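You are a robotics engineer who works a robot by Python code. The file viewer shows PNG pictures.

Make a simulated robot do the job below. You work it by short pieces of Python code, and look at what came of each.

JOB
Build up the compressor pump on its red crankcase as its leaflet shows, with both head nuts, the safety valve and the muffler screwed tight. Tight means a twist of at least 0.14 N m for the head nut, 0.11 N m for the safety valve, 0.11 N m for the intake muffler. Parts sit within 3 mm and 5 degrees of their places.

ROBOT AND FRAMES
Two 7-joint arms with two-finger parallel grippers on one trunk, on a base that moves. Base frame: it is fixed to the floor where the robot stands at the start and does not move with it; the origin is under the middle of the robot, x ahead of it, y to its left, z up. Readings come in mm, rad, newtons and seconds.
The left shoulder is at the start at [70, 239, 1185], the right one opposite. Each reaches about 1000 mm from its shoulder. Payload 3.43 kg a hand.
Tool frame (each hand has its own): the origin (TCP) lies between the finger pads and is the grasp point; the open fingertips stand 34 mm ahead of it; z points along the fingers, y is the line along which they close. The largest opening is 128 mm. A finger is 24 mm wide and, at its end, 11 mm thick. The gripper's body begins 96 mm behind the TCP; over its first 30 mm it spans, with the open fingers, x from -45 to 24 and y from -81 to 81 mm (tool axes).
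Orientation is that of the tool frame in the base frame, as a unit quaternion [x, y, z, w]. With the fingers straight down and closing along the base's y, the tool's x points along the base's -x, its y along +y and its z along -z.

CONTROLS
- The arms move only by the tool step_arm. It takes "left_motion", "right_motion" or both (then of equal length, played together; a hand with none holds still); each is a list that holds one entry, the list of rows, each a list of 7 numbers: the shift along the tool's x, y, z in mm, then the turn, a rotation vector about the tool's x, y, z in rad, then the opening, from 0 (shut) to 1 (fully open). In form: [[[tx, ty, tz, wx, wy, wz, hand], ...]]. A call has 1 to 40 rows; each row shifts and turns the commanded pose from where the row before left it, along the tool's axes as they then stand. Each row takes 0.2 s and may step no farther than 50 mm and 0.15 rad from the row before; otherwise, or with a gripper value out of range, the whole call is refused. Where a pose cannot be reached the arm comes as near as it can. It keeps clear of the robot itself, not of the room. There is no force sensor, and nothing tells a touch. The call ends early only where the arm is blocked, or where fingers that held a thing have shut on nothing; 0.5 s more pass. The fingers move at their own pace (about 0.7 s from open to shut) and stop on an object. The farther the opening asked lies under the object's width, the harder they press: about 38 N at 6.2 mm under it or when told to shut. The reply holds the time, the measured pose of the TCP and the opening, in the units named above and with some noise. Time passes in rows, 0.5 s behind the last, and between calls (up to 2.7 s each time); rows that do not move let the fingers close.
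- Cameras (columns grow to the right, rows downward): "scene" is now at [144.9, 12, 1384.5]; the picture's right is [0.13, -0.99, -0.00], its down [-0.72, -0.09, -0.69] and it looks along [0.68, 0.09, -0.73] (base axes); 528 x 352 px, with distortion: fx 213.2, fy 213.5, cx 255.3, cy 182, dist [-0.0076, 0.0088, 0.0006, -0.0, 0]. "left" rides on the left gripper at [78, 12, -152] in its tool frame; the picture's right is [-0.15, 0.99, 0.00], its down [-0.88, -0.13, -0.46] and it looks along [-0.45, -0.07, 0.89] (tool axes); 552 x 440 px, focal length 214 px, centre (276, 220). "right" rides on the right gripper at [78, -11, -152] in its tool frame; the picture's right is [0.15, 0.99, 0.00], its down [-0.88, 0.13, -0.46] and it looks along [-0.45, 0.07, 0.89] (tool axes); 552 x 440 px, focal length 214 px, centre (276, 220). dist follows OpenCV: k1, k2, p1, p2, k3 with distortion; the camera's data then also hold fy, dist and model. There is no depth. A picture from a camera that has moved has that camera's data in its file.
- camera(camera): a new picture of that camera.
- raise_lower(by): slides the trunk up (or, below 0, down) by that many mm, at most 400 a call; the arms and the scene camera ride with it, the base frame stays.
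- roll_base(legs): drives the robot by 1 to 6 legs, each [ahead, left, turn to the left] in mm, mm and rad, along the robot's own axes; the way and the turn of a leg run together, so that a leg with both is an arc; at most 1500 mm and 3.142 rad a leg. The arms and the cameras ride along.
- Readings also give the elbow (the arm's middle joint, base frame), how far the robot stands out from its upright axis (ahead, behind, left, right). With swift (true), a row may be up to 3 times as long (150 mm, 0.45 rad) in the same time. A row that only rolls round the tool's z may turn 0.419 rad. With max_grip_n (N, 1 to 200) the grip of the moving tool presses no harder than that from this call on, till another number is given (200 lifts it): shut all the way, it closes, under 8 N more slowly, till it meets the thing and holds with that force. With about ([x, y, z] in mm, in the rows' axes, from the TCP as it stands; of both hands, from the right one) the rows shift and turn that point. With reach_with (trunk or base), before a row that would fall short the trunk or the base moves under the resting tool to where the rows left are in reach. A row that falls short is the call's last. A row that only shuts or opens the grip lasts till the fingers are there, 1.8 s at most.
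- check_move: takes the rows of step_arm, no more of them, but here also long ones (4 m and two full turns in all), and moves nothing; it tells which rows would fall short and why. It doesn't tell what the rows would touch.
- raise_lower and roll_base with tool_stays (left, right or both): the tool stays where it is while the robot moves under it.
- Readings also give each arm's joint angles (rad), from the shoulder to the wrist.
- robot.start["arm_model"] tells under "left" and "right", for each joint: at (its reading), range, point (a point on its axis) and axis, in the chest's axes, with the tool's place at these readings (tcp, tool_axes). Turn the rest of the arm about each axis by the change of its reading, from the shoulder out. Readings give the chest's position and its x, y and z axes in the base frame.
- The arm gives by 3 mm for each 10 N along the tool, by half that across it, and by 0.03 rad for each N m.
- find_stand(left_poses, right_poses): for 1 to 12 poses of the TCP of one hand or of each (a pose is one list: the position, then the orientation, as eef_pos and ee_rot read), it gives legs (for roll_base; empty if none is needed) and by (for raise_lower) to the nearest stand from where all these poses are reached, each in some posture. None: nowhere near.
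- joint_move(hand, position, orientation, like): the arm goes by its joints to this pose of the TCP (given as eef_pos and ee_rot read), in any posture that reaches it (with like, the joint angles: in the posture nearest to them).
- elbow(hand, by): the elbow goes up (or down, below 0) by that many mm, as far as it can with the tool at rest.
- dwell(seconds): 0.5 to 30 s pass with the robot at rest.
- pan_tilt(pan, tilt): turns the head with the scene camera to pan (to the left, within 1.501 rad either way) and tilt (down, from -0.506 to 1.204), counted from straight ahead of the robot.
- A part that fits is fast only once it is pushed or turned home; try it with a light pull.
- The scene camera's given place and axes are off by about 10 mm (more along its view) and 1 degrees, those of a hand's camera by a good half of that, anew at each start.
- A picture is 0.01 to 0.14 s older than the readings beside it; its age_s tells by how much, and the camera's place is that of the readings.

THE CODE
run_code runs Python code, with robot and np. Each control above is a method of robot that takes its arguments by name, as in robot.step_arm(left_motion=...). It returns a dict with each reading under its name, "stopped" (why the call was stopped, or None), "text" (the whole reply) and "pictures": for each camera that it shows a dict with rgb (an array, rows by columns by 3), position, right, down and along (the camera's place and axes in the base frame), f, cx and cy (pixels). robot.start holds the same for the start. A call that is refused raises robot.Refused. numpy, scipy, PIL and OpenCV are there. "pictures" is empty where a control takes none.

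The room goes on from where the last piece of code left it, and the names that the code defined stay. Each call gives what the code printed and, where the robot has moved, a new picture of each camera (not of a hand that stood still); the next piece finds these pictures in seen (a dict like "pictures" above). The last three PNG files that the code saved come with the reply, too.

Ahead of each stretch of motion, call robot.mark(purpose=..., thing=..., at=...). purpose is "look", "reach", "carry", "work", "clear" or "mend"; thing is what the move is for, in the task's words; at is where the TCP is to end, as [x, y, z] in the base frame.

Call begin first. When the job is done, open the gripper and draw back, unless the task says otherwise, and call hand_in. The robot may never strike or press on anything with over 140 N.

Request:
begin()

```text
The code runs in /workdir/runs/start0.
time: 0.0
left_eef_pos: [445.5, 273.1, 1170.0]
left_ee_rot: [-0.001, 1.0, 0.0, -0.001]
left_opening: 127.9
left_joint angles: [1.752, 0.906, -1.1, 2.136, -1.115, 2.009, -1.78]
left_elbow: [349.2, 557.2, 1253.3]
right_eef_pos: [486.4, -191.1, 1199.3]
right_ee_rot: [0.0, 1.0, -0.001, -0.001]
right_opening: 128.0
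right_joint angles: [1.864, 0.693, -1.218, 1.969, 2.016, -1.958, 1.405]
right_elbow: [401.2, -489.4, 1297.2]
trunk travel left (down, up): [-665.0, 275.0]
robot x, y, heading: [-0.7, 0.5, 0.007]
stands out: [531.0, 299.0, 639.0, 568.0]
chest position: [3.5, -0.3, 1185.2]
chest axes: [[1.0, 0.0, -0.0038], [0.0, 1.0, -0.0003], [0.0038, 0.0003, 1.0]]
head pan, tilt: [0.127, 0.812]
at 0 s; pictures: scene, right, left
```

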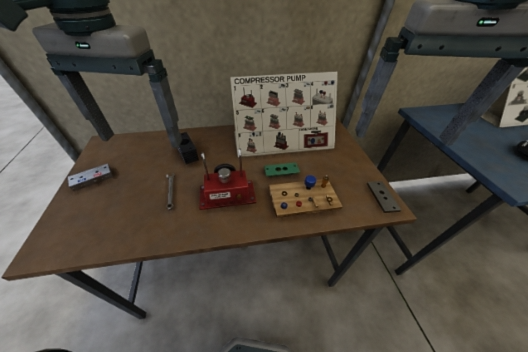

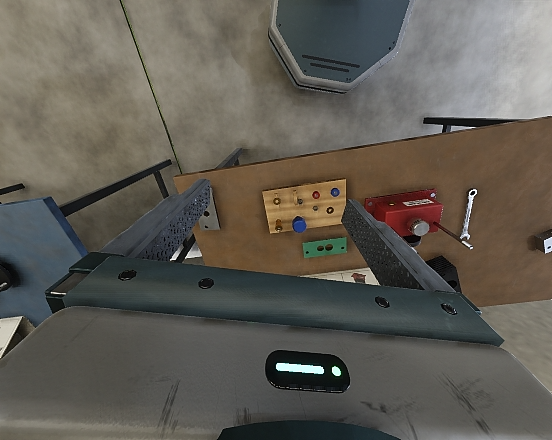

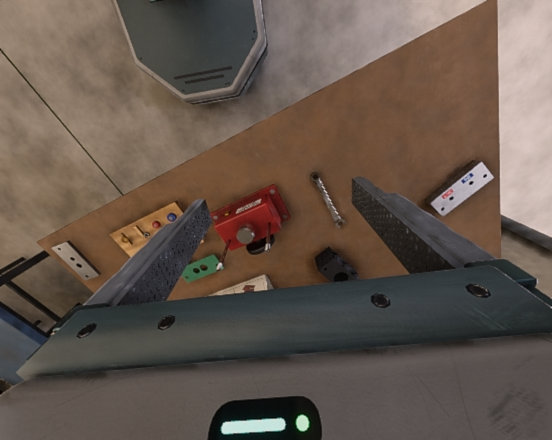

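```python
import cv2, numpy as np
from PIL import Image
print(robot.start.keys())
for k,v in robot.start['pictures'].items():
    print(k,{a:(b if a!='rgb' else b.shape) for a,b in v.items()})
print(robot.start['arm_model'])
def crop(p,box,s,name):
    rgb=p['rgb'] if isinstance(p,dict) else p
    x0,y0,x1,y1=box
    im=cv2.resize(np.ascontiguousarray(rgb[y0:y1,x0:x1]).astype(np.uint8),None,fx=s,fy=s,interpolation=cv2.INTER_CUBIC)
    Image.fromarray(im).save(name)
P=robot.start['pictures']
crop(P['scene'],(220,60,350,165),9,'a.png')
crop(P['scene'],(150,120,410,230),5,'b.png')
crop(P['right'],(190,160,490,290),4,'c.png')
```

```text
dict_keys(['stopped', 'text', 'time', 'left_eef_pos', 'left_ee_rot', 'left_opening', 'left_joint angles', 'left_elbow', 'right_eef_pos', 'right_ee_rot', 'right_opening', 'right_joint angles', 'right_elbow', 'trunk travel left (down, up)', 'robot x, y, heading', 'stands out', 'chest position', 'chest axes', 'head pan, tilt', 'pictures', 'arm_model'])
scene {'position': array([ 144.9,   12. , 1384.5]), 'right': array([ 1.267e-01, -9.919e-01, -1.000e-04]), 'down': array([-0.7226, -0.0922, -0.685 ]), 'along': array([ 0.6795,  0.0869, -0.7285]), 'f': 213.2, 'cx': 255.3, 'cy': 182.0, 'fy': 213.5, 'dist': array([-0.0076,  0.0088,  0.0006, -0.    ,  0.    ]), 'model': 'radial', 'age_s': 0.083, 'rgb': (352, 528, 3)}
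right {'position': array([ 408.8, -202.7, 1351.7]), 'right': array([-0.1451,  0.9894, -0.0011]), 'down': array([0.8814, 0.1296, 0.4543]), 'along': array([ 0.4496,  0.065 , -0.8908]), 'f': 214.1, 'cx': 276.0, 'cy': 220.0, 'age_s': 0.072, 'rgb': (440, 552, 3)}
left {'position': array([ 369.1,  283.7, 1323.1]), 'right': array([ 0.1457,  0.9893, -0.0016]), 'down': array([ 0.8816, -0.1291,  0.4539]), 'along': array([ 0.4488, -0.0676, -0.891 ]), 'f': 214.1, 'cx': 276.0, 'cy': 220.0, 'age_s': 0.08, 'rgb': (440, 552, 3)}
{'left': {'at': [1.75214, 0.90495, -1.09903, 2.13541, -1.11474, 2.00905, -1.77971], 'range': [[-1.15192, 2.96706], [-0.40143, 2.56563], [-2.56563, 2.56563], [0.03491, 2.51327], [-2.86234, 2.86234], [-2.00713, 2.00713], [-3.00197, 3.00197]], 'point': [[65.5, 162.9, 0.7], [65.5, 239.0, 0.7], [143.6, 340.1, 15.3], [345.4, 558.0, 68.3], [392.7, 474.6, 127.3], [435.3, 271.9, 224.6], [435.7, 271.9, 169.6]], 'axis': [[0.0, -1.0, -0.0003], [-0.1841, -0.0003, 0.9829], [-0.6071, -0.7864, -0.114], [0.5153, -0.2805, -0.8098], [-0.1861, 0.8858, -0.4252], [0.978, 0.2085, 0.0063], [-0.0063, -0.0003, 1.0]], 'slides': [False, False, False, False, False, False, False], 'tcp': [436.8, 272.0, -11.4], 'tool_axes': [[-1.0, -0.0011, -0.0063], [-0.0011, 1.0, 0.0003], [0.0063, 0.0003, -1.0]]}, 'right': {'at': [1.86401, 0.69342, -1.21807, 1.96803, 2.01498, -1.95861, 1.40482], 'range': [[-1.15192, 2.96706], [-0.40143, 2.56563], [-2.56563, 2.56563], [0.03491, 2.51327], [-2.86234, 2.86234], [-2.00713, 2.00713], [-3.00197, 3.00197]], 'point': [[65.5, -163.7, 0.6], [65.5, -239.8, 0.5], [160.1, -322.0, 29.4], [396.0, -490.1, 113.4], [440.4, -401.9, 167.5], [474.9, -193.0, 254.4], [475.3, -193.0, 199.4]], 'axis': [[0.0, -1.0, -0.0003], [0.2927, 0.0003, -0.9562], [0.7354, -0.6392, 0.2249], [-0.4858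, -0.266, 0.8326], [0.151, 0.9127, 0.3797], [0.9862, -0.1657, 0.0063], [0.0064, 0.0006, -1.0]], 'slides': [False, False, False, False, False, False, False], 'tcp': [476.5, -192.9, 18.4], 'tool_axes': [[-1.0, 0.0005, -0.0064], [0.0004, 1.0, 0.0006], [0.0064, 0.0006, -1.0]]}}
at 0 s; pictures: a.png, b.png, c.png
```

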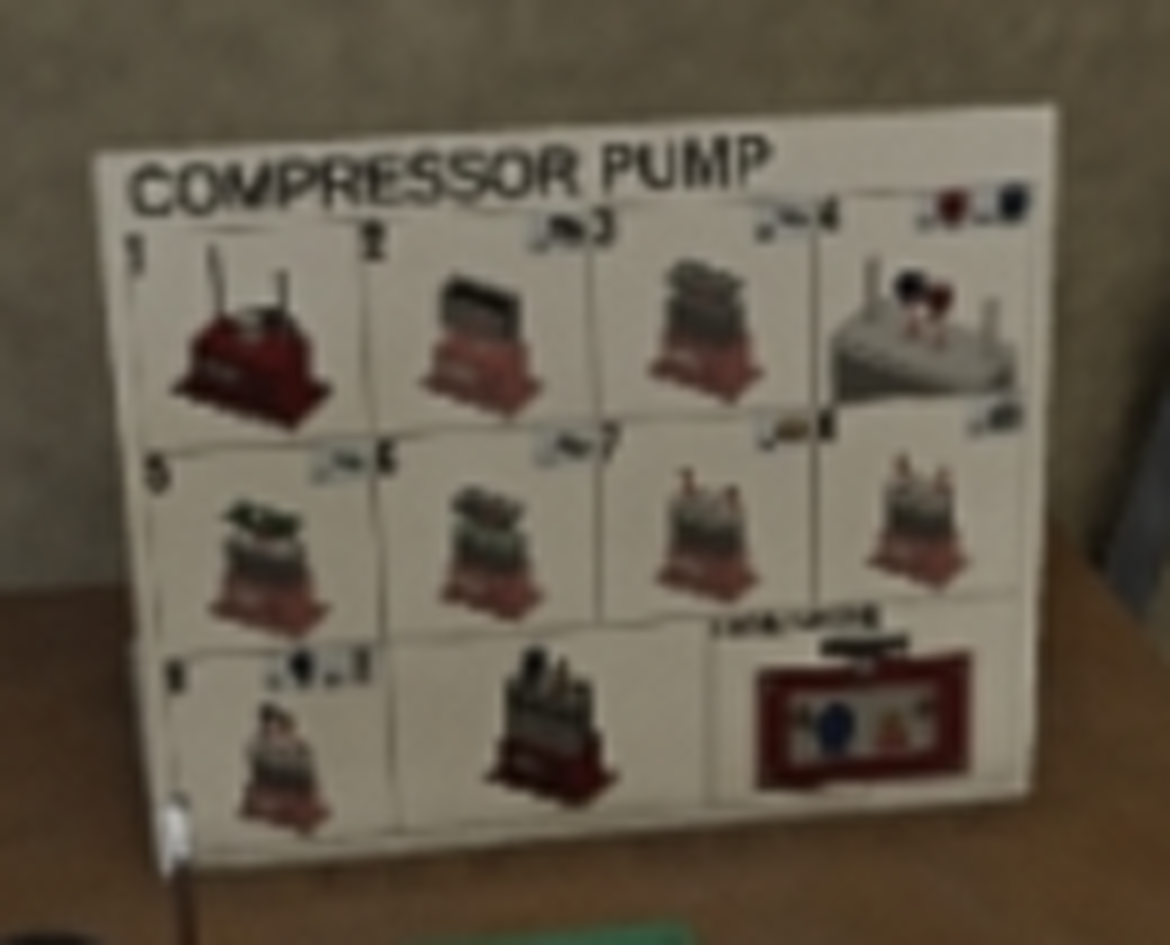

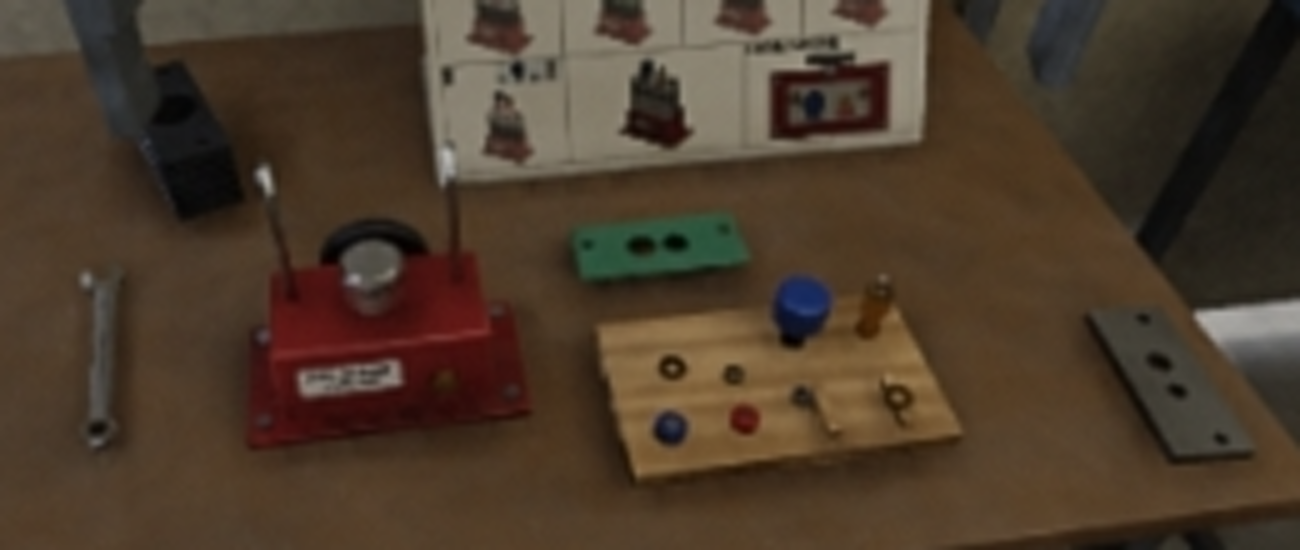

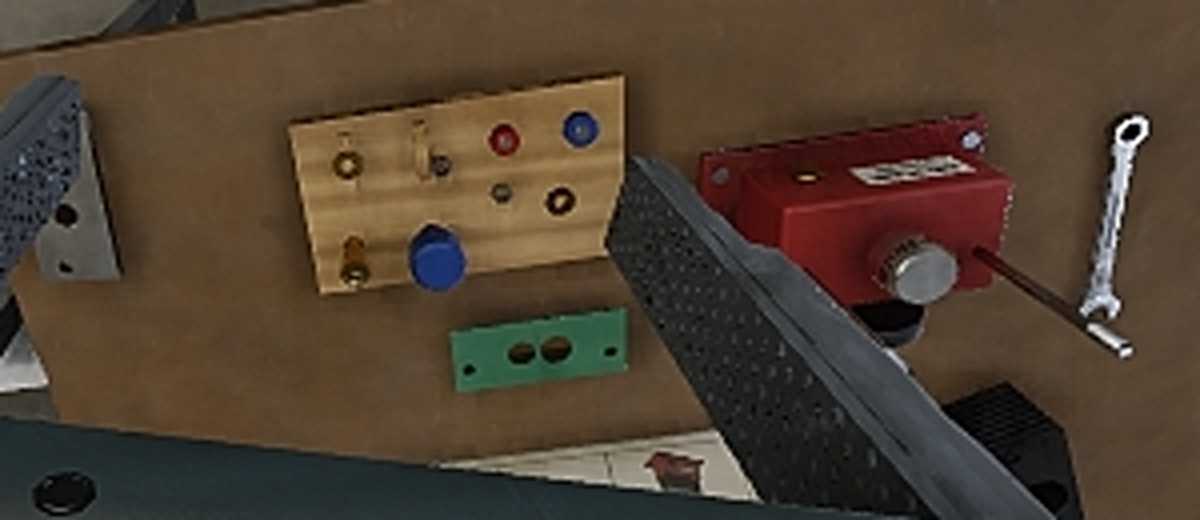

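```python
from scipy.spatial.transform import Rotation as Rot
np.set_printoptions(precision=3,suppress=True)
def ray(p,uv):
    u,v=uv
    if 'dist' in p:
        K=np.array([[p['f'],0,p['cx']],[0,p['fy'],p['cy']],[0,0,1]])
        x,y=cv2.undistortPoints(np.array([[[u,v]]],float),K,np.array(p['dist'],float))[0,0]
    else:
        x,y=(u-p['cx'])/p['f'],(v-p['cy'])/p['f']
    d=x*p['right']+y*p['down']+p['along']
    return np.array(p['position'],float),d/np.linalg.norm(d)
def onz(p,uv,z):
    o,d=ray(p,uv); return o+d*(z-o[2])/d[2]
def proj(p,X):
    X=np.atleast_2d(np.array(X,float))-p['position']
    x=X@p['right']/(X@p['along']); y=X@p['down']/(X@p['along'])
    if 'dist' in p:
        k1,k2,p1,p2,k3=p['dist']; r2=x*x+y*y; s=1+k1*r2+k2*r2*r2+k3*r2**3
        x,y=x*s+2*p1*x*y+p2*(r2+2*x*x), y*s+p1*(r2+2*y*y)+2*p2*x*y
    r=np.stack([x*p['f']+p['cx'],y*p.get('fy',p['f'])+p['cy']],1)
    return r[0] if len(r)==1 else r
def tri(obs):
    A=np.zeros((3,3));b=np.zeros(3)
    for p,uv in obs:
        o,d=ray(p,uv);M=np.eye(3)-np.outer(d,d);A+=M;b+=M@o
    X=np.linalg.solve(A,b)
    return X,[np.round(proj(p,X)-np.array(uv),2) for p,uv in obs]
def grid(p,box,s,name,step=10,pts=None,gain=1.0,gamma=1.0):
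    rgb=p['rgb'] if isinstance(p,dict) else p
    x0,y0,x1,y1=box
    a=np.clip(rgb[y0:y1,x0:x1].astype(np.float32)*gain/255,0,1)**gamma*255
    im=np.clip(cv2.resize(a,None,fx=s,fy=s,interpolation=cv2.INTER_CUBIC),0,255).astype(np.uint8)
    im=np.ascontiguousarray(im)
    if step:
      for x in range((x0//step+1)*step,x1,step):
        X=int((x-x0+0.5)*s); cv2.line(im,(X,0),(X,8),(255,255,0),1); cv2.putText(im,str(x),(X-12,20),0,0.38,(255,255,0),1)
      for y in range((y0//step+1)*step,y1,step):
        Y=int((y-y0+0.5)*s); cv2.line(im,(0,Y),(8,Y),(255,255,0),1); cv2.putText(im,str(y),(10,Y+4),0,0.38,(255,255,0),1)
    if pts is not None:
        for u,v in np.atleast_2d(pts):
            cv2.drawMarker(im,(int(round((u-x0+0.5)*s-0.5)),int(round((v-y0+0.5)*s-0.5))),(0,255,255),cv2.MARKER_CROSS,9,1)
    Image.fromarray(im).save(name)
def avgpic(cam,n=6):
    L=[robot.camera(camera=cam)['pictures'][cam] for _ in range(n)]
    p=dict(L[0]); p['rgb']=np.mean([l['rgb'] for l in L],0)
    for k in('position','right','down','along'): p[k]=np.mean([l[k] for l in L],0)
    return p
import time
t=time.time()
r=robot.camera(camera='scene'); print(r['text'])
S0=avgpic('scene');L0=avgpic('left');R0=avgpic('right')
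print(time.time()-t)
grid(S0,(50,125,230,225),7,'a.png',gamma=0.7)
grid(L0,(190,150,510,300),4,'b.png',step=20,gamma=0.7)
grid(L0,(40,185,240,300),6,'c.png',gamma=0.7)
```

```text
taken
5.8902974128723145
at 0 s; pictures: a.png, b.png, c.png
```

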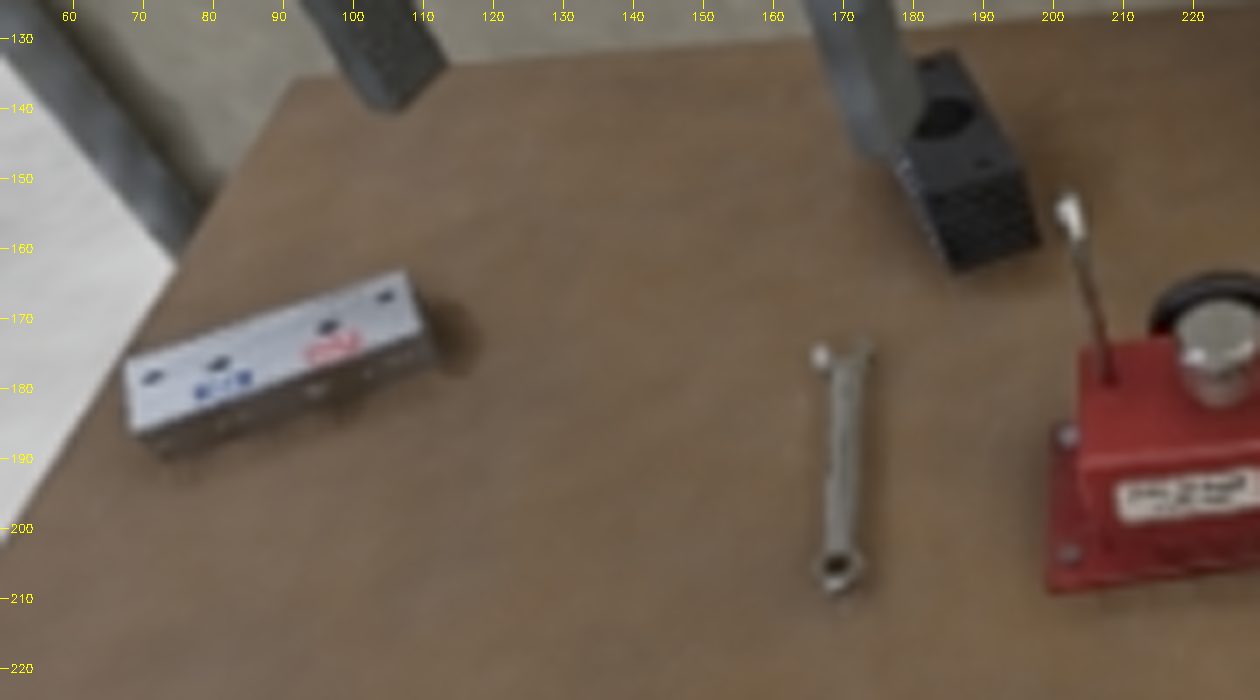

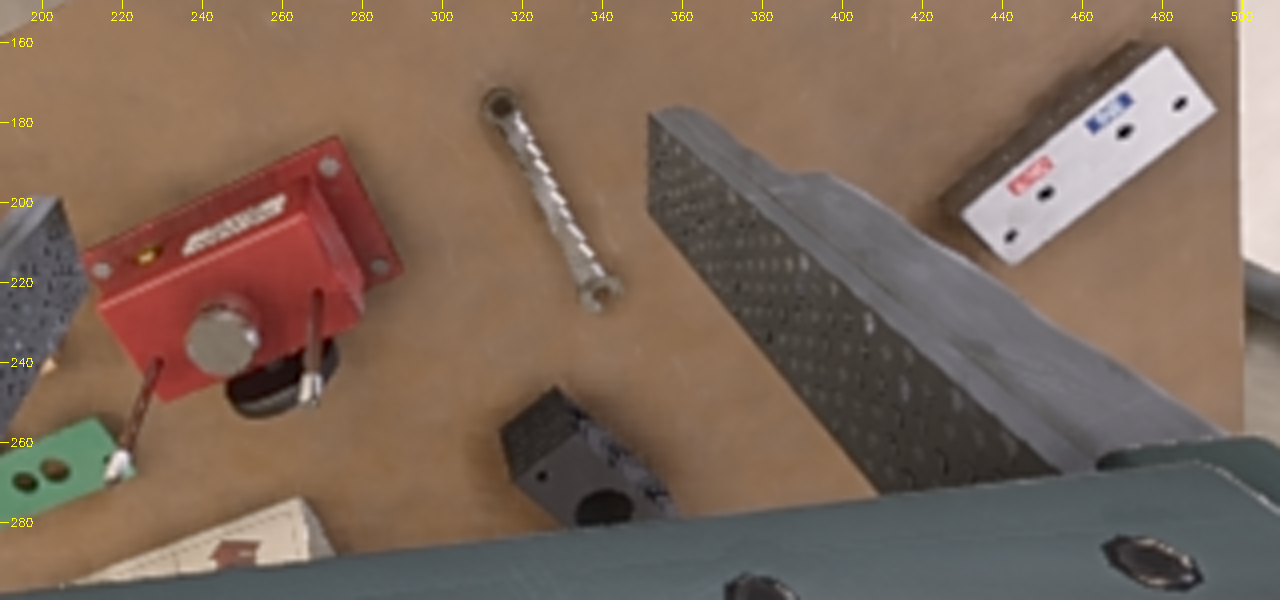

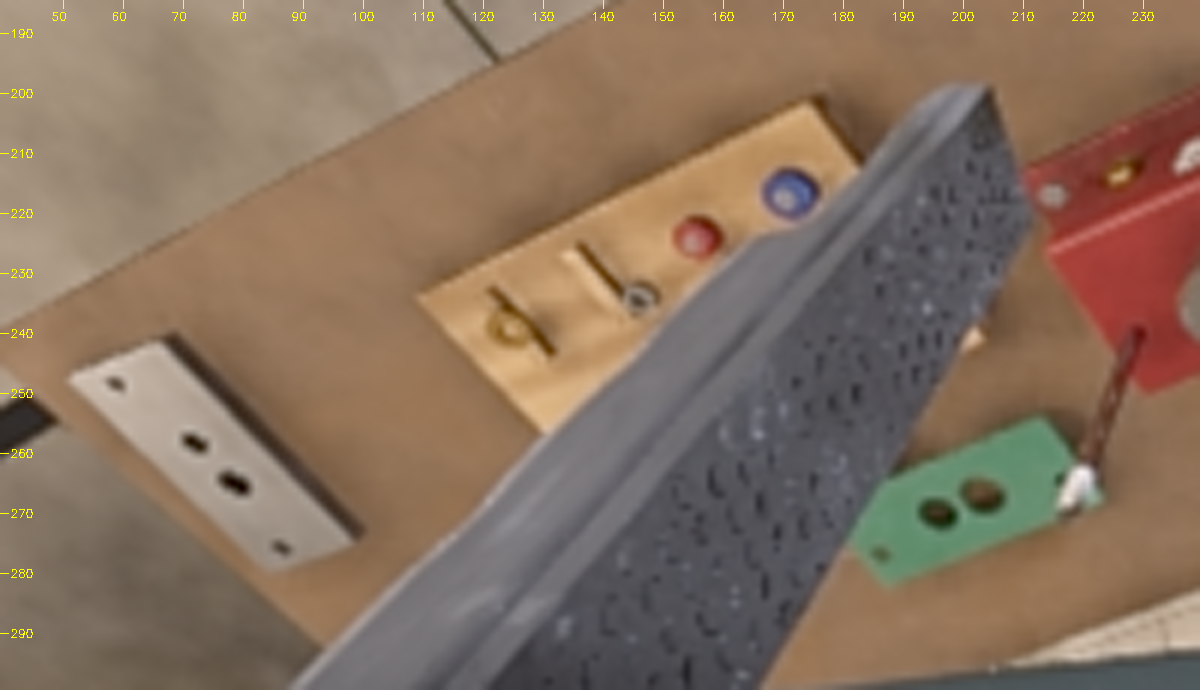

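```python
grid(S0,(230,145,410,225),8,'a.png',gamma=0.7)
grid(R0,(250,170,380,270),10,'b.png',step=10,gamma=0.8)
grid(R0,(350,170,552,300),7,'c.png',gamma=0.7)
```

```text
at 0 s; pictures: a.png, b.png, c.png
```

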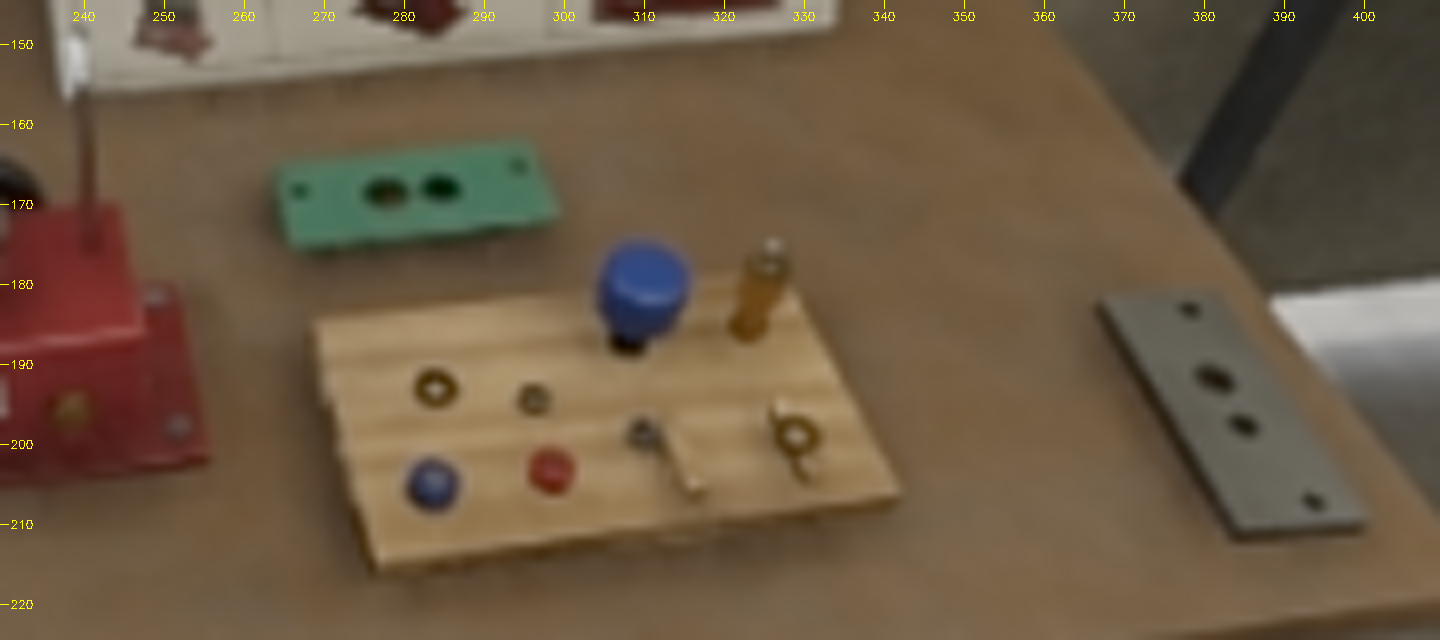

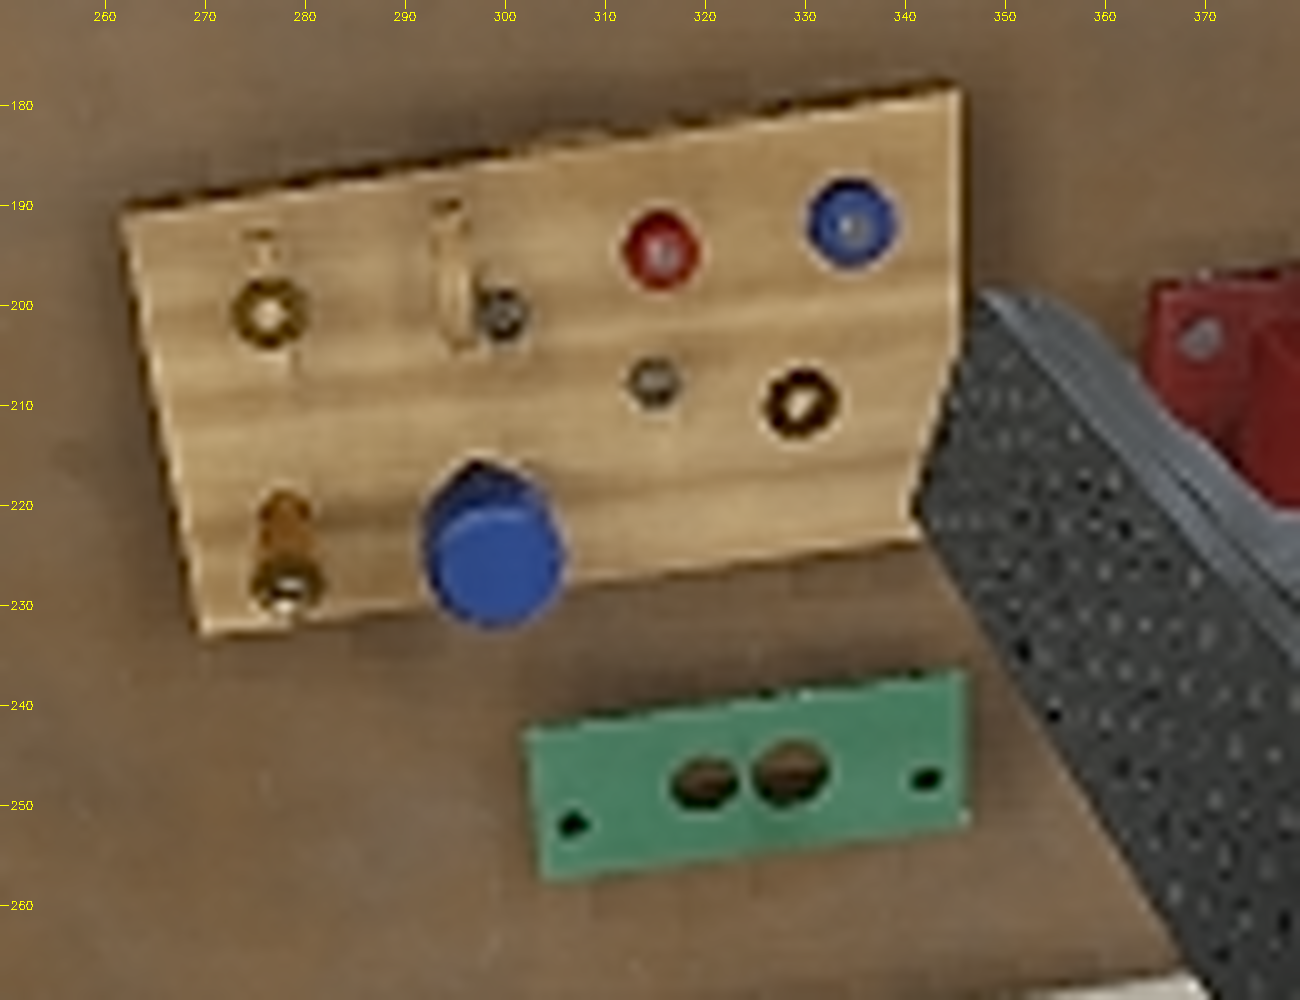

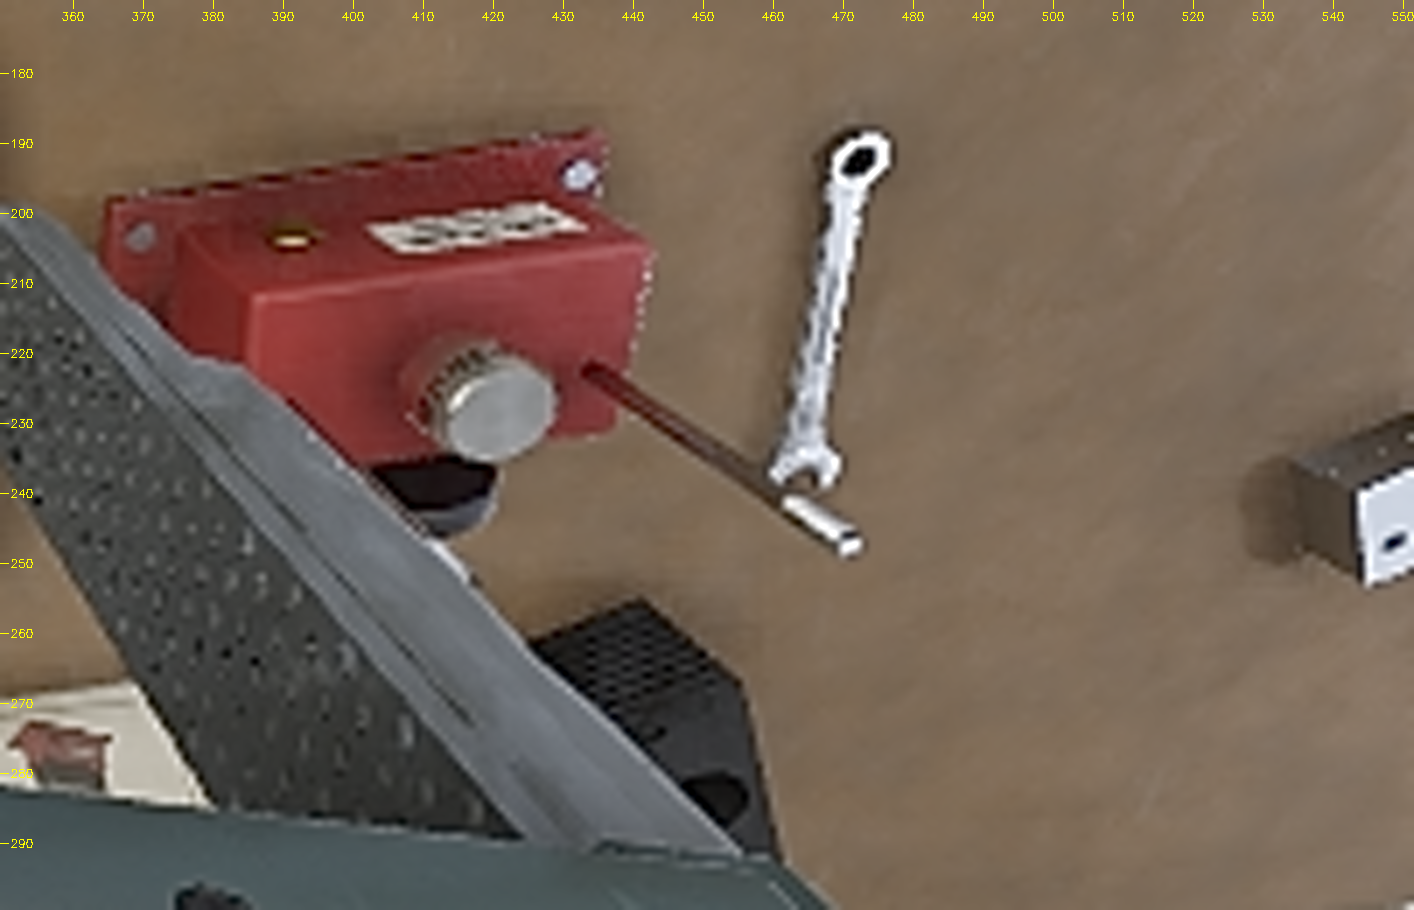

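```python
F={
'ring':[(168.9,205.2),(314.6,175.6),(472.3,192.4)],
'bluev':[(283.6,204.3),(170.7,217),(334.8,192.2)],
'redv':[(298.4,203),(155.5,224),(315.8,194.8)],
'nut1':[(310,198.7),(145.8,234.2),(299.8,200.8)],
'wash1':[(329,198.9),(124.4,238.7),(276.4,200.8)],
'gbig':[(277.8,168.5),(203.3,266.8),(328.6,246.7)],
'gsmall':[(284.5,168),(195.8,269.9),(320,247.8)],
'gR':[(294.2,165.1),(186.2,276.7),(306.8,251.8)],
'trayNR':[(342,206),(109,234),(261.5,191)],
'studLb':[(208.2,179),(269,222.5),(433.8,222.3)],
'studLt':[(202,153),(266.7,249.8),(471,247.5)],
'piston':[(223.8,171.5),(244.5,235.5),(420.8,228)],
'boltNL':[(202.5,203.3),(271.7,191),(432.3,194.4)],
'boltNR':[(252,197.6),(215,217),(369.8,203.3)],
'headR':[(104.7,166.9),(442.1,208.2),(548.8,246.9)],
}
for k,v in F.items():
    X,e=tri(list(zip([S0,L0,R0],v)));X2,e2=tri(list(zip([L0,R0],v[1:])))
    print(k,X,e,X2,e2)
for nm,uv in dict(tNL=(3,278),tNR=(416,218),tFL=(91,136),tFR=(343,122),lBL=(237,156),lBR=(334,148)).items(): print(nm,onz(S0,uv,750))
```

```text
ring [527.932 352.305 807.954] [array([-0.31,  2.9 ]), array([-1.19,  2.59]), array([2.29, 1.46])] [526.977 357.674 793.943] [array([0.06, 0.35]), array([ 0.09, -0.37])]
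bluev [573.474 -24.915 826.365] [array([-0.38,  1.07]), array([-0.65,  0.9 ]), array([0.21, 0.54])] [572.973 -24.625 822.673] [array([0.01, 0.08]), array([ 0.03, -0.11])]
redv [587.225 -72.532 825.387] [array([-0.52,  0.69]), array([-0.61,  0.69]), array([-0.06,  0.25])] [586.933 -71.95  822.949] [array([0.02, 0.13]), array([ 0.03, -0.15])]
nut1 [ 611.191 -110.782  825.275] [array([-0.67,  0.49]), array([-0.8, -0. ]), array([-0.28,  0.72])] [ 611.029 -109.877  823.469] [array([-0.14, -0.43]), array([-0.  ,  0.45])]
wash1 [ 616.828 -172.742  827.85 ] [array([-0.77,  0.34]), array([-0.6 ,  0.58]), array([-0.39, -0.13])] [ 616.748 -171.653  826.557] [array([0.06, 0.25]), array([ 0.03, -0.28])]
gbig [747.588   4.999 818.942] [array([-0.85,  1.16]), array([-1.06,  0.46]), array([-0.14,  1.21])] [747.773   6.502 814.556] [array([-0.11, -0.5 ]), array([0.02, 0.49])]
gsmall [754.578 -20.214 819.383] [array([-0.91,  0.91]), array([-1.02,  0.24]), array([-0.29,  1.1 ])] [754.696 -18.602 815.958] [array([-0.11, -0.54]), array([0.02, 0.54])]
gR [774.248 -56.779 820.802] [array([-1.  ,  0.93]), array([-1.11,  0.12]), array([-0.37,  1.25])] [774.452 -55.107 817.294] [array([-0.12, -0.68]), array([0.02, 0.69])]
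trayNR [ 599.447 -214.807  819.409] [array([-0.8 ,  0.23]), array([-0.67,  0.18]), array([-0.46,  0.14])] [ 599.388 -213.639  818.467] [array([-0.04, -0.07]), array([0.01, 0.06])]
studLb [602.134 228.765 876.189] [array([-0.72,  2.34]), array([-1.32,  1.59]), array([0.96, 1.79])] [601.633 231.546 868.151] [array([-0.09, -0.32]), array([0.01, 0.28])]
studLt [600.12  228.479 989.02 ] [array([-0.98,  2.01]), array([-1.5 ,  1.47]), array([0.55, 1.76])] [599.485 231.078 984.324] [array([-0.1, -0.4]), array([0.04, 0.35])]
piston [607.255 173.355 912.266] [array([-0.66,  2.41]), array([-1.39,  1.31]), array([0.91, 2.18])] [606.665 175.341 905.194] [array([-0.16, -0.65]), array([0.01, 0.6 ])]
boltNL [548.362 242.721 812.503] [array([-0.46,  2.43]), array([-1.11,  1.78]), array([1.29, 1.56])] [547.329 245.437 802.54 ] [array([-0.03, -0.08]), array([0.01, 0.04])]
boltNR [596.071  82.943 813.56 ] [array([-0.55,  1.55]), array([-0.93,  1.02]), array([0.36, 1.11])] [595.467  84.013 807.884] [array([-0.06, -0.17]), array([0.01, 0.15])]
headR [652.272 657.389 827.869] [array([-1.4 ,  3.31]), array([-3.78,  2.58]), array([3.71, 2.94])] [659.068 685.444 800.36 ] [array([-0.26, -0.81]), array([0.1 , 0.69])]
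tNL [274.029 754.151 750.   ]
tNR [ 636.117 -497.102  750.   ]
tFL [951.671 965.785 750.   ]
tFR [1252.806 -338.461  750.   ]
lBL [889.196 192.305 750.   ]
lBR [1007.229 -259.498  750.   ]
at 0 s; pictures: none, as the robot has not moved
```

```python
for i in range(4):
    r=robot.camera(camera='right'); p=r['pictures']['right']; print(r.keys(),p['position'],p['right'],p['along'])
np.set_printoptions(precision=4,suppress=True)
for h,p in (('left',L0),('right',R0)):
    R=Rot.from_quat(robot.start[h+'_ee_rot']).as_matrix(); t=np.array(robot.start[h+'_eef_pos'])
    print(robot.start[h+'_ee_rot'],R.T@(p['position']-t),R.T@p['right'],R.T@p['down'],R.T@p['along'])
    pts=[t+R@np.array([x,y,z]) for x in(-12,12) for y in(-75,-64,64,75) for z in (34,)]+[t]+[t+R@np.array([x,y,0]) for x in(-12,12) for y in(-64,64)]
    grid(p,(150,160,430,290),5,h+'.png',pts=proj(p,pts),gamma=0.7)
```

```text
dict_keys(['stopped', 'text', 'taken', 'pictures']) [ 408.8 -202.7 1351.7] [-0.145  0.989 -0.001] [ 0.45   0.065 -0.891]
dict_keys(['stopped', 'text', 'taken', 'pictures']) [ 408.8 -202.7 1351.7] [-0.145  0.989 -0.001] [ 0.45   0.065 -0.891]
dict_keys(['stopped', 'text', 'taken', 'pictures']) [ 408.8 -202.7 1351.7] [-0.145  0.989 -0.001] [ 0.45   0.065 -0.891]
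dict_keys(['stopped', 'text', 'taken', 'pictures']) [ 408.8 -202.7 1351.7] [-0.145  0.989 -0.001] [ 0.45   0.065 -0.891]
[-0.001, 1.0, 0.0, -0.001] [  76.6847   10.7531 -152.9469] [-0.1477  0.989   0.0013] [-0.8804 -0.1309 -0.4557] [-0.4504 -0.0685  0.8901]
[0.0, 1.0, -0.001, -0.001] [  77.9046  -11.9046 -152.221 ] [ 0.1451  0.9894 -0.0006] [-0.8805  0.1287 -0.4563] [-0.4514  0.0668  0.8898]
at 0 s; pictures: left.png, right.png
```

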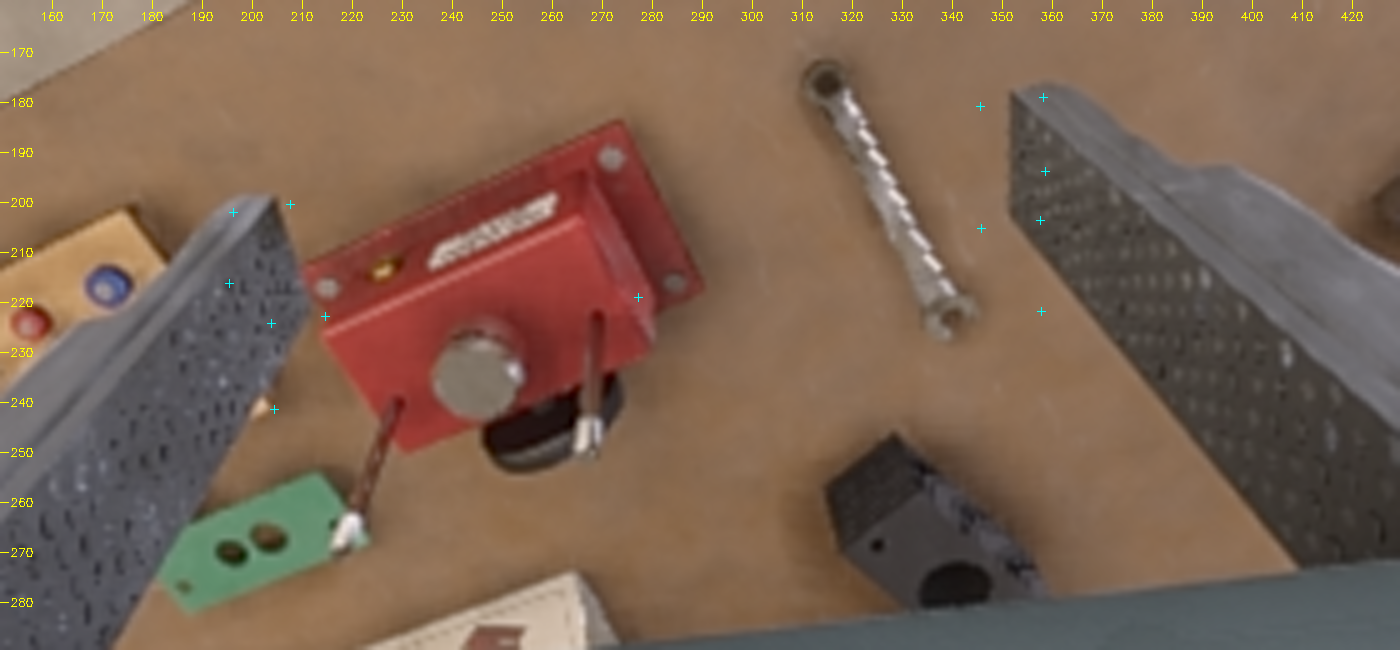

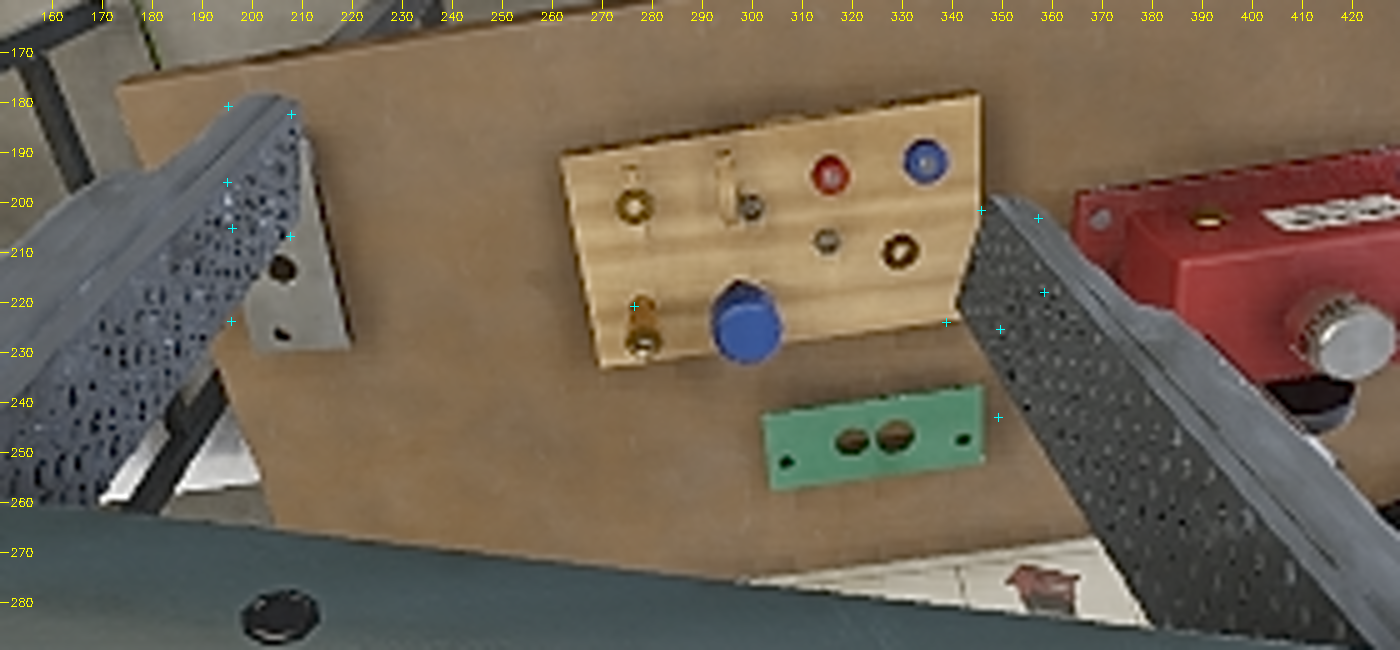

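```python
from scipy.optimize import least_squares
BL=onz(S0,(237,156),810);BR=onz(S0,(334,148),812);print(BL,BR,np.linalg.norm(BL-BR))
u=(BR-BL)/np.linalg.norm(BR-BL)
for B,uv in((BL,(230.3,76.7)),(BR,(337,71.2))):
    o,d=ray(S0,uv); s=((B-o)@u)/(d@u); print(o+s*d)
print('cyl',tri([(S0,(190,147.8)),(L0,(324.8,268.5)),(R0,(442.5,274.3))]))
print('cylbore',tri([(S0,(184,141)),(L0,(340.8,276.8)),(R0,(450.5,283.3))]))
print('vp',tri([(S0,(378.2,183)),(L0,(86.3,275.5)),(R0,(206,226.4))]),tri([(S0,(393.6,207)),(L0,(58.7,248.3))]),tri([(S0,(381.3,191.7)),(L0,(78.4,264.9)),(R0,(206,213.2))]))
for nm,uv in dict(tNL=(3,278),tNR=(416,218),tFL=(91,136),tFR=(343,122)).items(): print(nm,onz(S0,uv,808))
print(robot.start['text'])
```

```text
[818.8133 175.2545 810.    ] [ 922.9665 -232.969   812.    ] 421.3054729065537
[ 758.5611  161.5494 1150.3626]
[1070.0146 -194.1738 1072.7791]
cyl (array([772.6289, 354.9684, 859.4855]), [array([-0.87,  2.28]), array([-1.56,  0.95]), array([1.05, 2.5 ])])
cylbore (array([802.9776, 393.4969, 864.2927]), [array([-1.8 ,  2.71]), array([-2.82,  0.7 ]), array([1.09, 3.64])])
vp (array([ 729.438 , -362.025 ,  814.4154]), [array([-1.42, -0.25]), array([-0.63, -0.19]), array([-1.17, -0.15])]) (array([ 628.9581, -394.1543,  806.6316]), [array([ 0.  , -0.03]), array([ 0.  , -0.04])]) (array([ 686.8932, -361.618 ,  815.2167]), [array([-1.4 , -0.35]), array([-0.59, -0.34]), array([-1.17, -0.14])])
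tNL [262.2256 686.311  808.    ]
tNR [ 591.2142 -450.5644  808.    ]
tFL [877.9239 878.5991 808.    ]
tFR [1151.5319 -306.4256  808.    ]
time: 0.0
left_eef_pos: [445.5, 273.1, 1170.0]
left_ee_rot: [-0.001, 1.0, 0.0, -0.001]
left_opening: 127.9
left_joint angles: [1.752, 0.906, -1.1, 2.136, -1.115, 2.009, -1.78]
left_elbow: [349.2, 557.2, 1253.3]
right_eef_pos: [486.4, -191.1, 1199.3]
right_ee_rot: [0.0, 1.0, -0.001, -0.001]
right_opening: 128.0
right_joint angles: [1.864, 0.693, -1.218, 1.969, 2.016, -1.958, 1.405]
right_elbow: [401.2, -489.4, 1297.2]
trunk travel left (down, up): [-665.0, 275.0]
robot x, y, heading: [-0.7, 0.5, 0.007]
stands out: [531.0, 299.0, 639.0, 568.0]
chest position: [3.5, -0.3, 1185.2]
chest axes: [[1.0, 0.0, -0.0038], [0.0, 1.0, -0.0003], [0.0038, 0.0003, 1.0]]
head pan, tilt: [0.127, 0.812]
at 0 s; pictures: none, as the robot has not moved
```

```python
def leaf(x):
    cx,cy,a,w,h,l=x
    n=np.array([np.cos(a),np.sin(a),0]);u=np.array([np.sin(a),-np.cos(a),0]);v=n*np.sin(l)+np.array([0,0,np.cos(l)])
    c=np.array([cx,cy,812])
    return np.array([c-u*w/2,c+u*w/2,c+u*w/2+v*h,c-u*w/2+v*h])
uvL=np.array([(237,156),(334,148),(337,71.2),(230.3,76.7)])
s=least_squares(lambda x:(proj(S0,leaf(x))-uvL).ravel(),[870,-30,0.28,420,300,0.3]);print(s.x,s.fun,leaf(s.x));LEAF=leaf(s.x)

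def Rdown(yaw,tilt=0.0,side=0.0):
    # yaw: heading in which the hand camera looks (tool -x); tilt: fingers lean towards that heading
    return (Rot.from_euler('z',yaw)*Rot.from_euler('y',-tilt)*Rot.from_euler('x',side)*Rot.from_quat([0,1,0,0]))
CMD={h:[np.array(robot.start[h+'_eef_pos'],float),Rdown(0),1.0] for h in('left','right')}
LAST=robot.start
from scipy.interpolate import PchipInterpolator
def plan(h,wps,vmax=40,wmax=0.12,n=None,ease=True):
    # wps: list of (pos,Rot,opening); smooth path from the commanded pose
    P=[CMD[h][0]]+[np.array(w[0],float) for w in wps];R=[CMD[h][1]]+[w[1] for w in wps];G=[CMD[h][2]]+[w[2] for w in wps]
    T=[0]
    for i in range(1,len(P)):
        T.append(T[-1]+max(np.linalg.norm(P[i]-P[i-1])/vmax,(R[i-1].inv()*R[i]).magnitude()/wmax,0.3))
    T=np.array(T);f=PchipInterpolator(T,np.array(P))
    N=n or max(1,int(np.ceil(T[-1]*(1.12 if ease else 1))))
    s=np.arange(1,N+1)/N
    if ease and N>3: s=s-0.12*np.sin(2*np.pi*s)/(2*np.pi)*1.0
    out=[]
    for t in s*T[-1]:
        i=min(max(np.searchsorted(T,t-1e-9),1),len(T)-1);a=min((t-T[i-1])/(T[i]-T[i-1]),1)
        out.append((f(min(t,T[-1])),R[i-1]*Rot.from_rotvec(a*(R[i-1].inv()*R[i]).as_rotvec()),G[i-1]+a*(G[i]-G[i-1])))
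    return out
def rows_of(h,poses):
    p,R,g=CMD[h];rows=[]
    for q,S,gg in poses:
        rows.append([float(x) for x in list(R.inv().apply(np.array(q,float)-p))+list((R.inv()*S).as_rotvec())+[min(1,max(0,gg))]]);p,R=np.array(q,float),S
    return rows
def report(r,hs=('left','right')):
    for h in hs:
        p=np.array(r[h+'_eef_pos']);R=Rot.from_quat(r[h+'_ee_rot'])
        print(h,'pos',p,'err',np.round(p-CMD[h][0],1),'roterr',np.round((R*CMD[h][1].inv()).as_rotvec(),3),'open',r[h+'_opening'],'q',r[h+'_joint angles'])
    print('t',r['time'],'stopped',r['stopped'],'chest',r['chest position'])
def run(left=None,right=None,quiet=False,**kw):
    global LAST
    d={k:list(v) for k,v in(('left',left),('right',right)) if v}
    N=max(len(v) for v in d.values())
    for h in d: d[h]+= [d[h][-1]]*(N-len(d[h]))
    r=robot.step_arm(**{h+'_motion':[rows_of(h,d[h])] for h in d},**kw)
    for h in d: CMD[h]=[np.array(d[h][-1][0],float),d[h][-1][1],d[h][-1][2]]
    LAST=r
    if not quiet or r['stopped']: report(r,list(d))
    if r['stopped']: print(r['text'])
    return r
def check(h,poses):
    r=robot.check_move(**{h+'_motion':[rows_of(h,poses)]});print(h,len(poses),r['text']);return r
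# nominal mounts
def nomcam(h,pos,R):
    sg=1 if h=='left' else -1
    t=np.array([78,12 if h=='left' else -11,-152.])
    return dict(position=pos+R.apply(t),right=R.apply([-sg*0.146,0.989,0]),down=R.apply([-0.8805,-sg*0.13,-0.456]),along=R.apply([-0.451,-sg*0.0675,0.89]),f=214.1,cx=276,cy=220)
Rl=Rdown(0.27,0.75);pl=np.array([790,-55,1035.])
c=nomcam('right',pl,Rl);print(c['position'],proj(c,LEAF))
check('right',plan('right',[(pl,Rl,1)]))
```

```text
[869.8303 -29.5182   0.2547 420.4787 301.6535   0.5308] [ 0.1898 -0.0403 -0.0042  0.0239  0.0119  0.1295 -0.1797 -0.1083] [[ 816.8517  173.9365  812.    ]
 [ 922.809  -232.973   812.    ]
 [1070.5823 -194.4936 1072.1484]
 [ 964.6251  212.416  1072.1484]]
[ 638.0745 -108.4601 1093.0489] [[415.2375 126.1237]
 [143.3874  76.375 ]
 [136.6482 270.7829]
 [372.5147 297.0049]]
right 11 every row is in reach
at 0 s; pictures: scene
```

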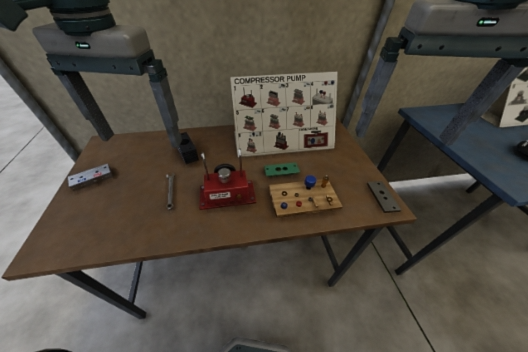

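```python
from scipy.optimize import minimize
PAN=LEAF.copy();PAN[2]=LEAF[1]+(LEAF[2]-LEAF[1])*0.89;PAN[3]=LEAF[0]+(LEAF[3]-LEAF[0])*0.89
nL=np.cross(LEAF[1]-LEAF[0],LEAF[3]-LEAF[0]);nL/=np.linalg.norm(nL);print(nL)
def uvx(x): return proj(nomcam('right',x[:3]*100,Rdown(x[3],x[4],x[5])),PAN)
def area(x):
    q=uvx(x);return -abs(cv2.contourArea(q.astype(np.float32))*0+0.5*np.sum(q[:,0]*np.roll(q[:,1],1)-q[:,1]*np.roll(q[:,0],1)))/1e4+2*(x[3]-0.25)**2+2*x[5]**2+3*(x[4]-0.6)**2
def cons(x):
    q=uvx(x);R=Rdown(x[3],x[4],x[5])
    tips=[(x[:3]*100+R.apply([0,y,34])-LEAF[0])@nL-55 for y in(-75,75)]
    return np.r_[q[:,0]-10,542-q[:,0],q[:,1]-4,(178+(q[:,0]-200)*0.135)-q[:,1],tips]
s=minimize(area,[8.5,-0.3,11,0.25,0.7,0],constraints=dict(type='ineq',fun=cons),method='SLSQP');print(s.x,uvx(s.x),cons(s.x)[-2:])
xl=s.x
a=onz(S0,(190,147.8),865);b=onz(S0,(182.2,133.6),865);print(a,b,np.linalg.norm(a-b),np.degrees(np.arctan2(*(b-a)[1::-1])),onz(S0,(184,141),865))
pr=plan('right',[(xl[:3]*100,Rdown(*xl[3:]),1)],n=13);check('right',pr)
pL=plan('left',[([803,393,1000],Rdown(0.75),0.75)],n=13);check('left',pL)
```

```text
[-0.8346 -0.2173  0.5062]
[ 9.5616 -0.5876 11.3765  0.1688  0.4823 -0.1696] [[542.       4.    ]
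 [216.9696   4.    ]
 [179.2923 175.2045]
 [528.5868 222.3592]] [32.3879 -0.    ]
[780.2849 352.792  865.    ] [870.4182 418.5804 865.    ] 111.58906345159514 36.12576444848873 [820.5586 392.2333 865.    ]
right 13 right hand would fall short: row 12, 13 (row 12: the arm is stretched; short by 28.0 mm and 0.035 rad; no clear posture reaches the last pose from here; it does with the base 100.0 mm ahead and 0.0 to the left and the trunk moved by 150.0; it does with the tool turned by [0.052, -0.524, 0.07] rad about the base axes; with reach_with the robot looks for a place from which the rows are in reach)
left 13 every row is in reach
at 0 s; pictures: scene
```

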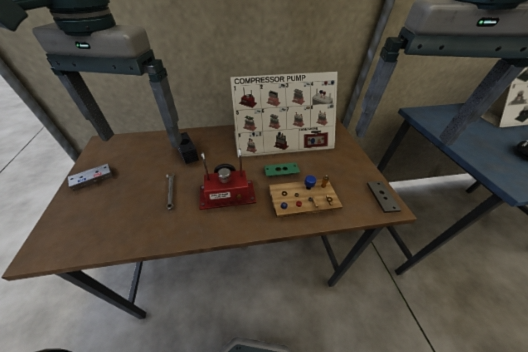

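```python
for tl in (0.75,0.9,1.0):
    s=minimize(lambda x:area(np.r_[x,0.22,tl,0]),[8.5,-0.3,11],constraints=dict(type='ineq',fun=lambda x:cons(np.r_[x,0.22,tl,0])),method='SLSQP')
    x=np.r_[s.x,0.22,tl,0];print(x,uvx(x).round().tolist(),cons(x)[-2:])
    check('right',plan('right',[(x[:3]*100,Rdown(*x[3:]),1)],n=13))
```

```text
[ 8.8509 -2.058  11.6312  0.22    0.75    0.    ] [[542.0, 45.0], [274.0, 4.0], [255.0, 185.0], [490.0, 215.0]] [117.9885 113.4957]
right 13 every row is in reach
[ 8.3577 -2.1126 11.4889  0.22    0.9     0.    ] [[542.0, 47.0], [270.0, 4.0], [253.0, 185.0], [469.0, 213.0]] [152.0526 147.5597]
right 13 every row is in reach
[ 8.0655 -2.1037 11.3153  0.22    1.      0.    ] [[542.0, 49.0], [264.0, 4.0], [250.0, 185.0], [456.0, 212.0]] [167.1572 162.6643]
right 13 every row is in reach
at 0 s; pictures: scene
```

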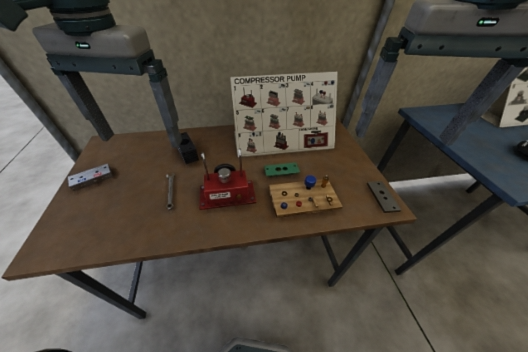

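```python
pl=np.array([895,-140,1115.]);Rl=Rdown(0.22,0.72)
print(proj(nomcam('right',pl,Rl),PAN),[(pl+Rl.apply([0,y,34])-LEAF[0])@nL for y in(-75,75)])
pr=plan('right',[(pl,Rl,1)],n=13);pL=plan('left',[([805,393,1010],Rdown(0.66),0.75)],n=13)
r=check('right',pr)
PICS={'S0':S0,'L0':L0,'R0':R0};RD={k:robot.start for k in PICS}
def snap(name,n=5):
    cam={'S':'scene','L':'left','R':'right'}[name[0]]
    PICS[name]=avgpic(cam,n);RD[name]=LAST;PICS[name]['cmd']={h:list(CMD[h]) for h in CMD};globals()[name]=PICS[name];return PICS[name]
if 'every row' in r['text']:
    robot.mark(purpose='look',thing='leaflet',at=pl.tolist())
    r=run(left=pL,right=pr)
    print(r['text'])
    snap('R1',8);snap('L1');snap('S1')
    im=R1['rgb'][::-1,::-1]
    grid(im,(0,170,370,440),4,'a.png',step=0)
```

```text
[[526.606   48.0272]
 [224.8023   1.7745]
 [209.6129 203.0503]
 [476.4077 235.0095]] [np.float64(126.37078778304593), np.float64(121.8779263887541)]
right 13 every row is in reach
left pos [ 805.5  392.7 1010. ] err [ 0.5 -0.3  0. ] roterr [ 0.002  0.005 -0.   ] open 96.2 q [1.674, 0.478, -1.613, 0.621, -1.524, 1.648, -2.337]
right pos [ 893.1 -141.  1115.8] err [-1.9 -1.   0.8] roterr [ 0.001  0.003 -0.001] open 128.0 q [1.702, 0.408, -1.491, 1.161, 1.241, -1.124, 0.6]
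t 4.0 stopped None chest [5.7, 1.4, 1184.5]
time: 4.0
left_eef_pos: [805.5, 392.7, 1010.0]
left_ee_rot: [-0.324, 0.946, 0.002, -0.002]
left_opening: 96.2
left_joint angles: [1.674, 0.478, -1.613, 0.621, -1.524, 1.648, -2.337]
left_elbow: [462.3, 403.1, 1224.9]
right_eef_pos: [893.1, -141.0, 1115.8]
right_ee_rot: [-0.102, 0.931, 0.039, 0.349]
right_opening: 128.0
right_joint angles: [1.702, 0.408, -1.491, 1.161, 1.241, -1.124, 0.6]
right_elbow: [472.5, -379.2, 1242.2]
left joints allow a turn about the tool's z of: [0.524, -5.236]
right joints allow a turn about the tool's z of: [3.491, -3.491]
trunk travel left (down, up): [-665.0, 275.0]
robot x, y, heading: [-0.7, 0.5, 0.007]
stands out: [939.0, 299.0, 476.0, 456.0]
chest position: [5.7, 1.4, 1184.5]
chest axes: [[1.0, 0.0, -0.0052], [0.0, 1.0, -0.0006], [0.0052, 0.0006, 1.0]]
head pan, tilt: [0.127, 0.812]
at 4 s; pictures: scene, right, left, a.png
```

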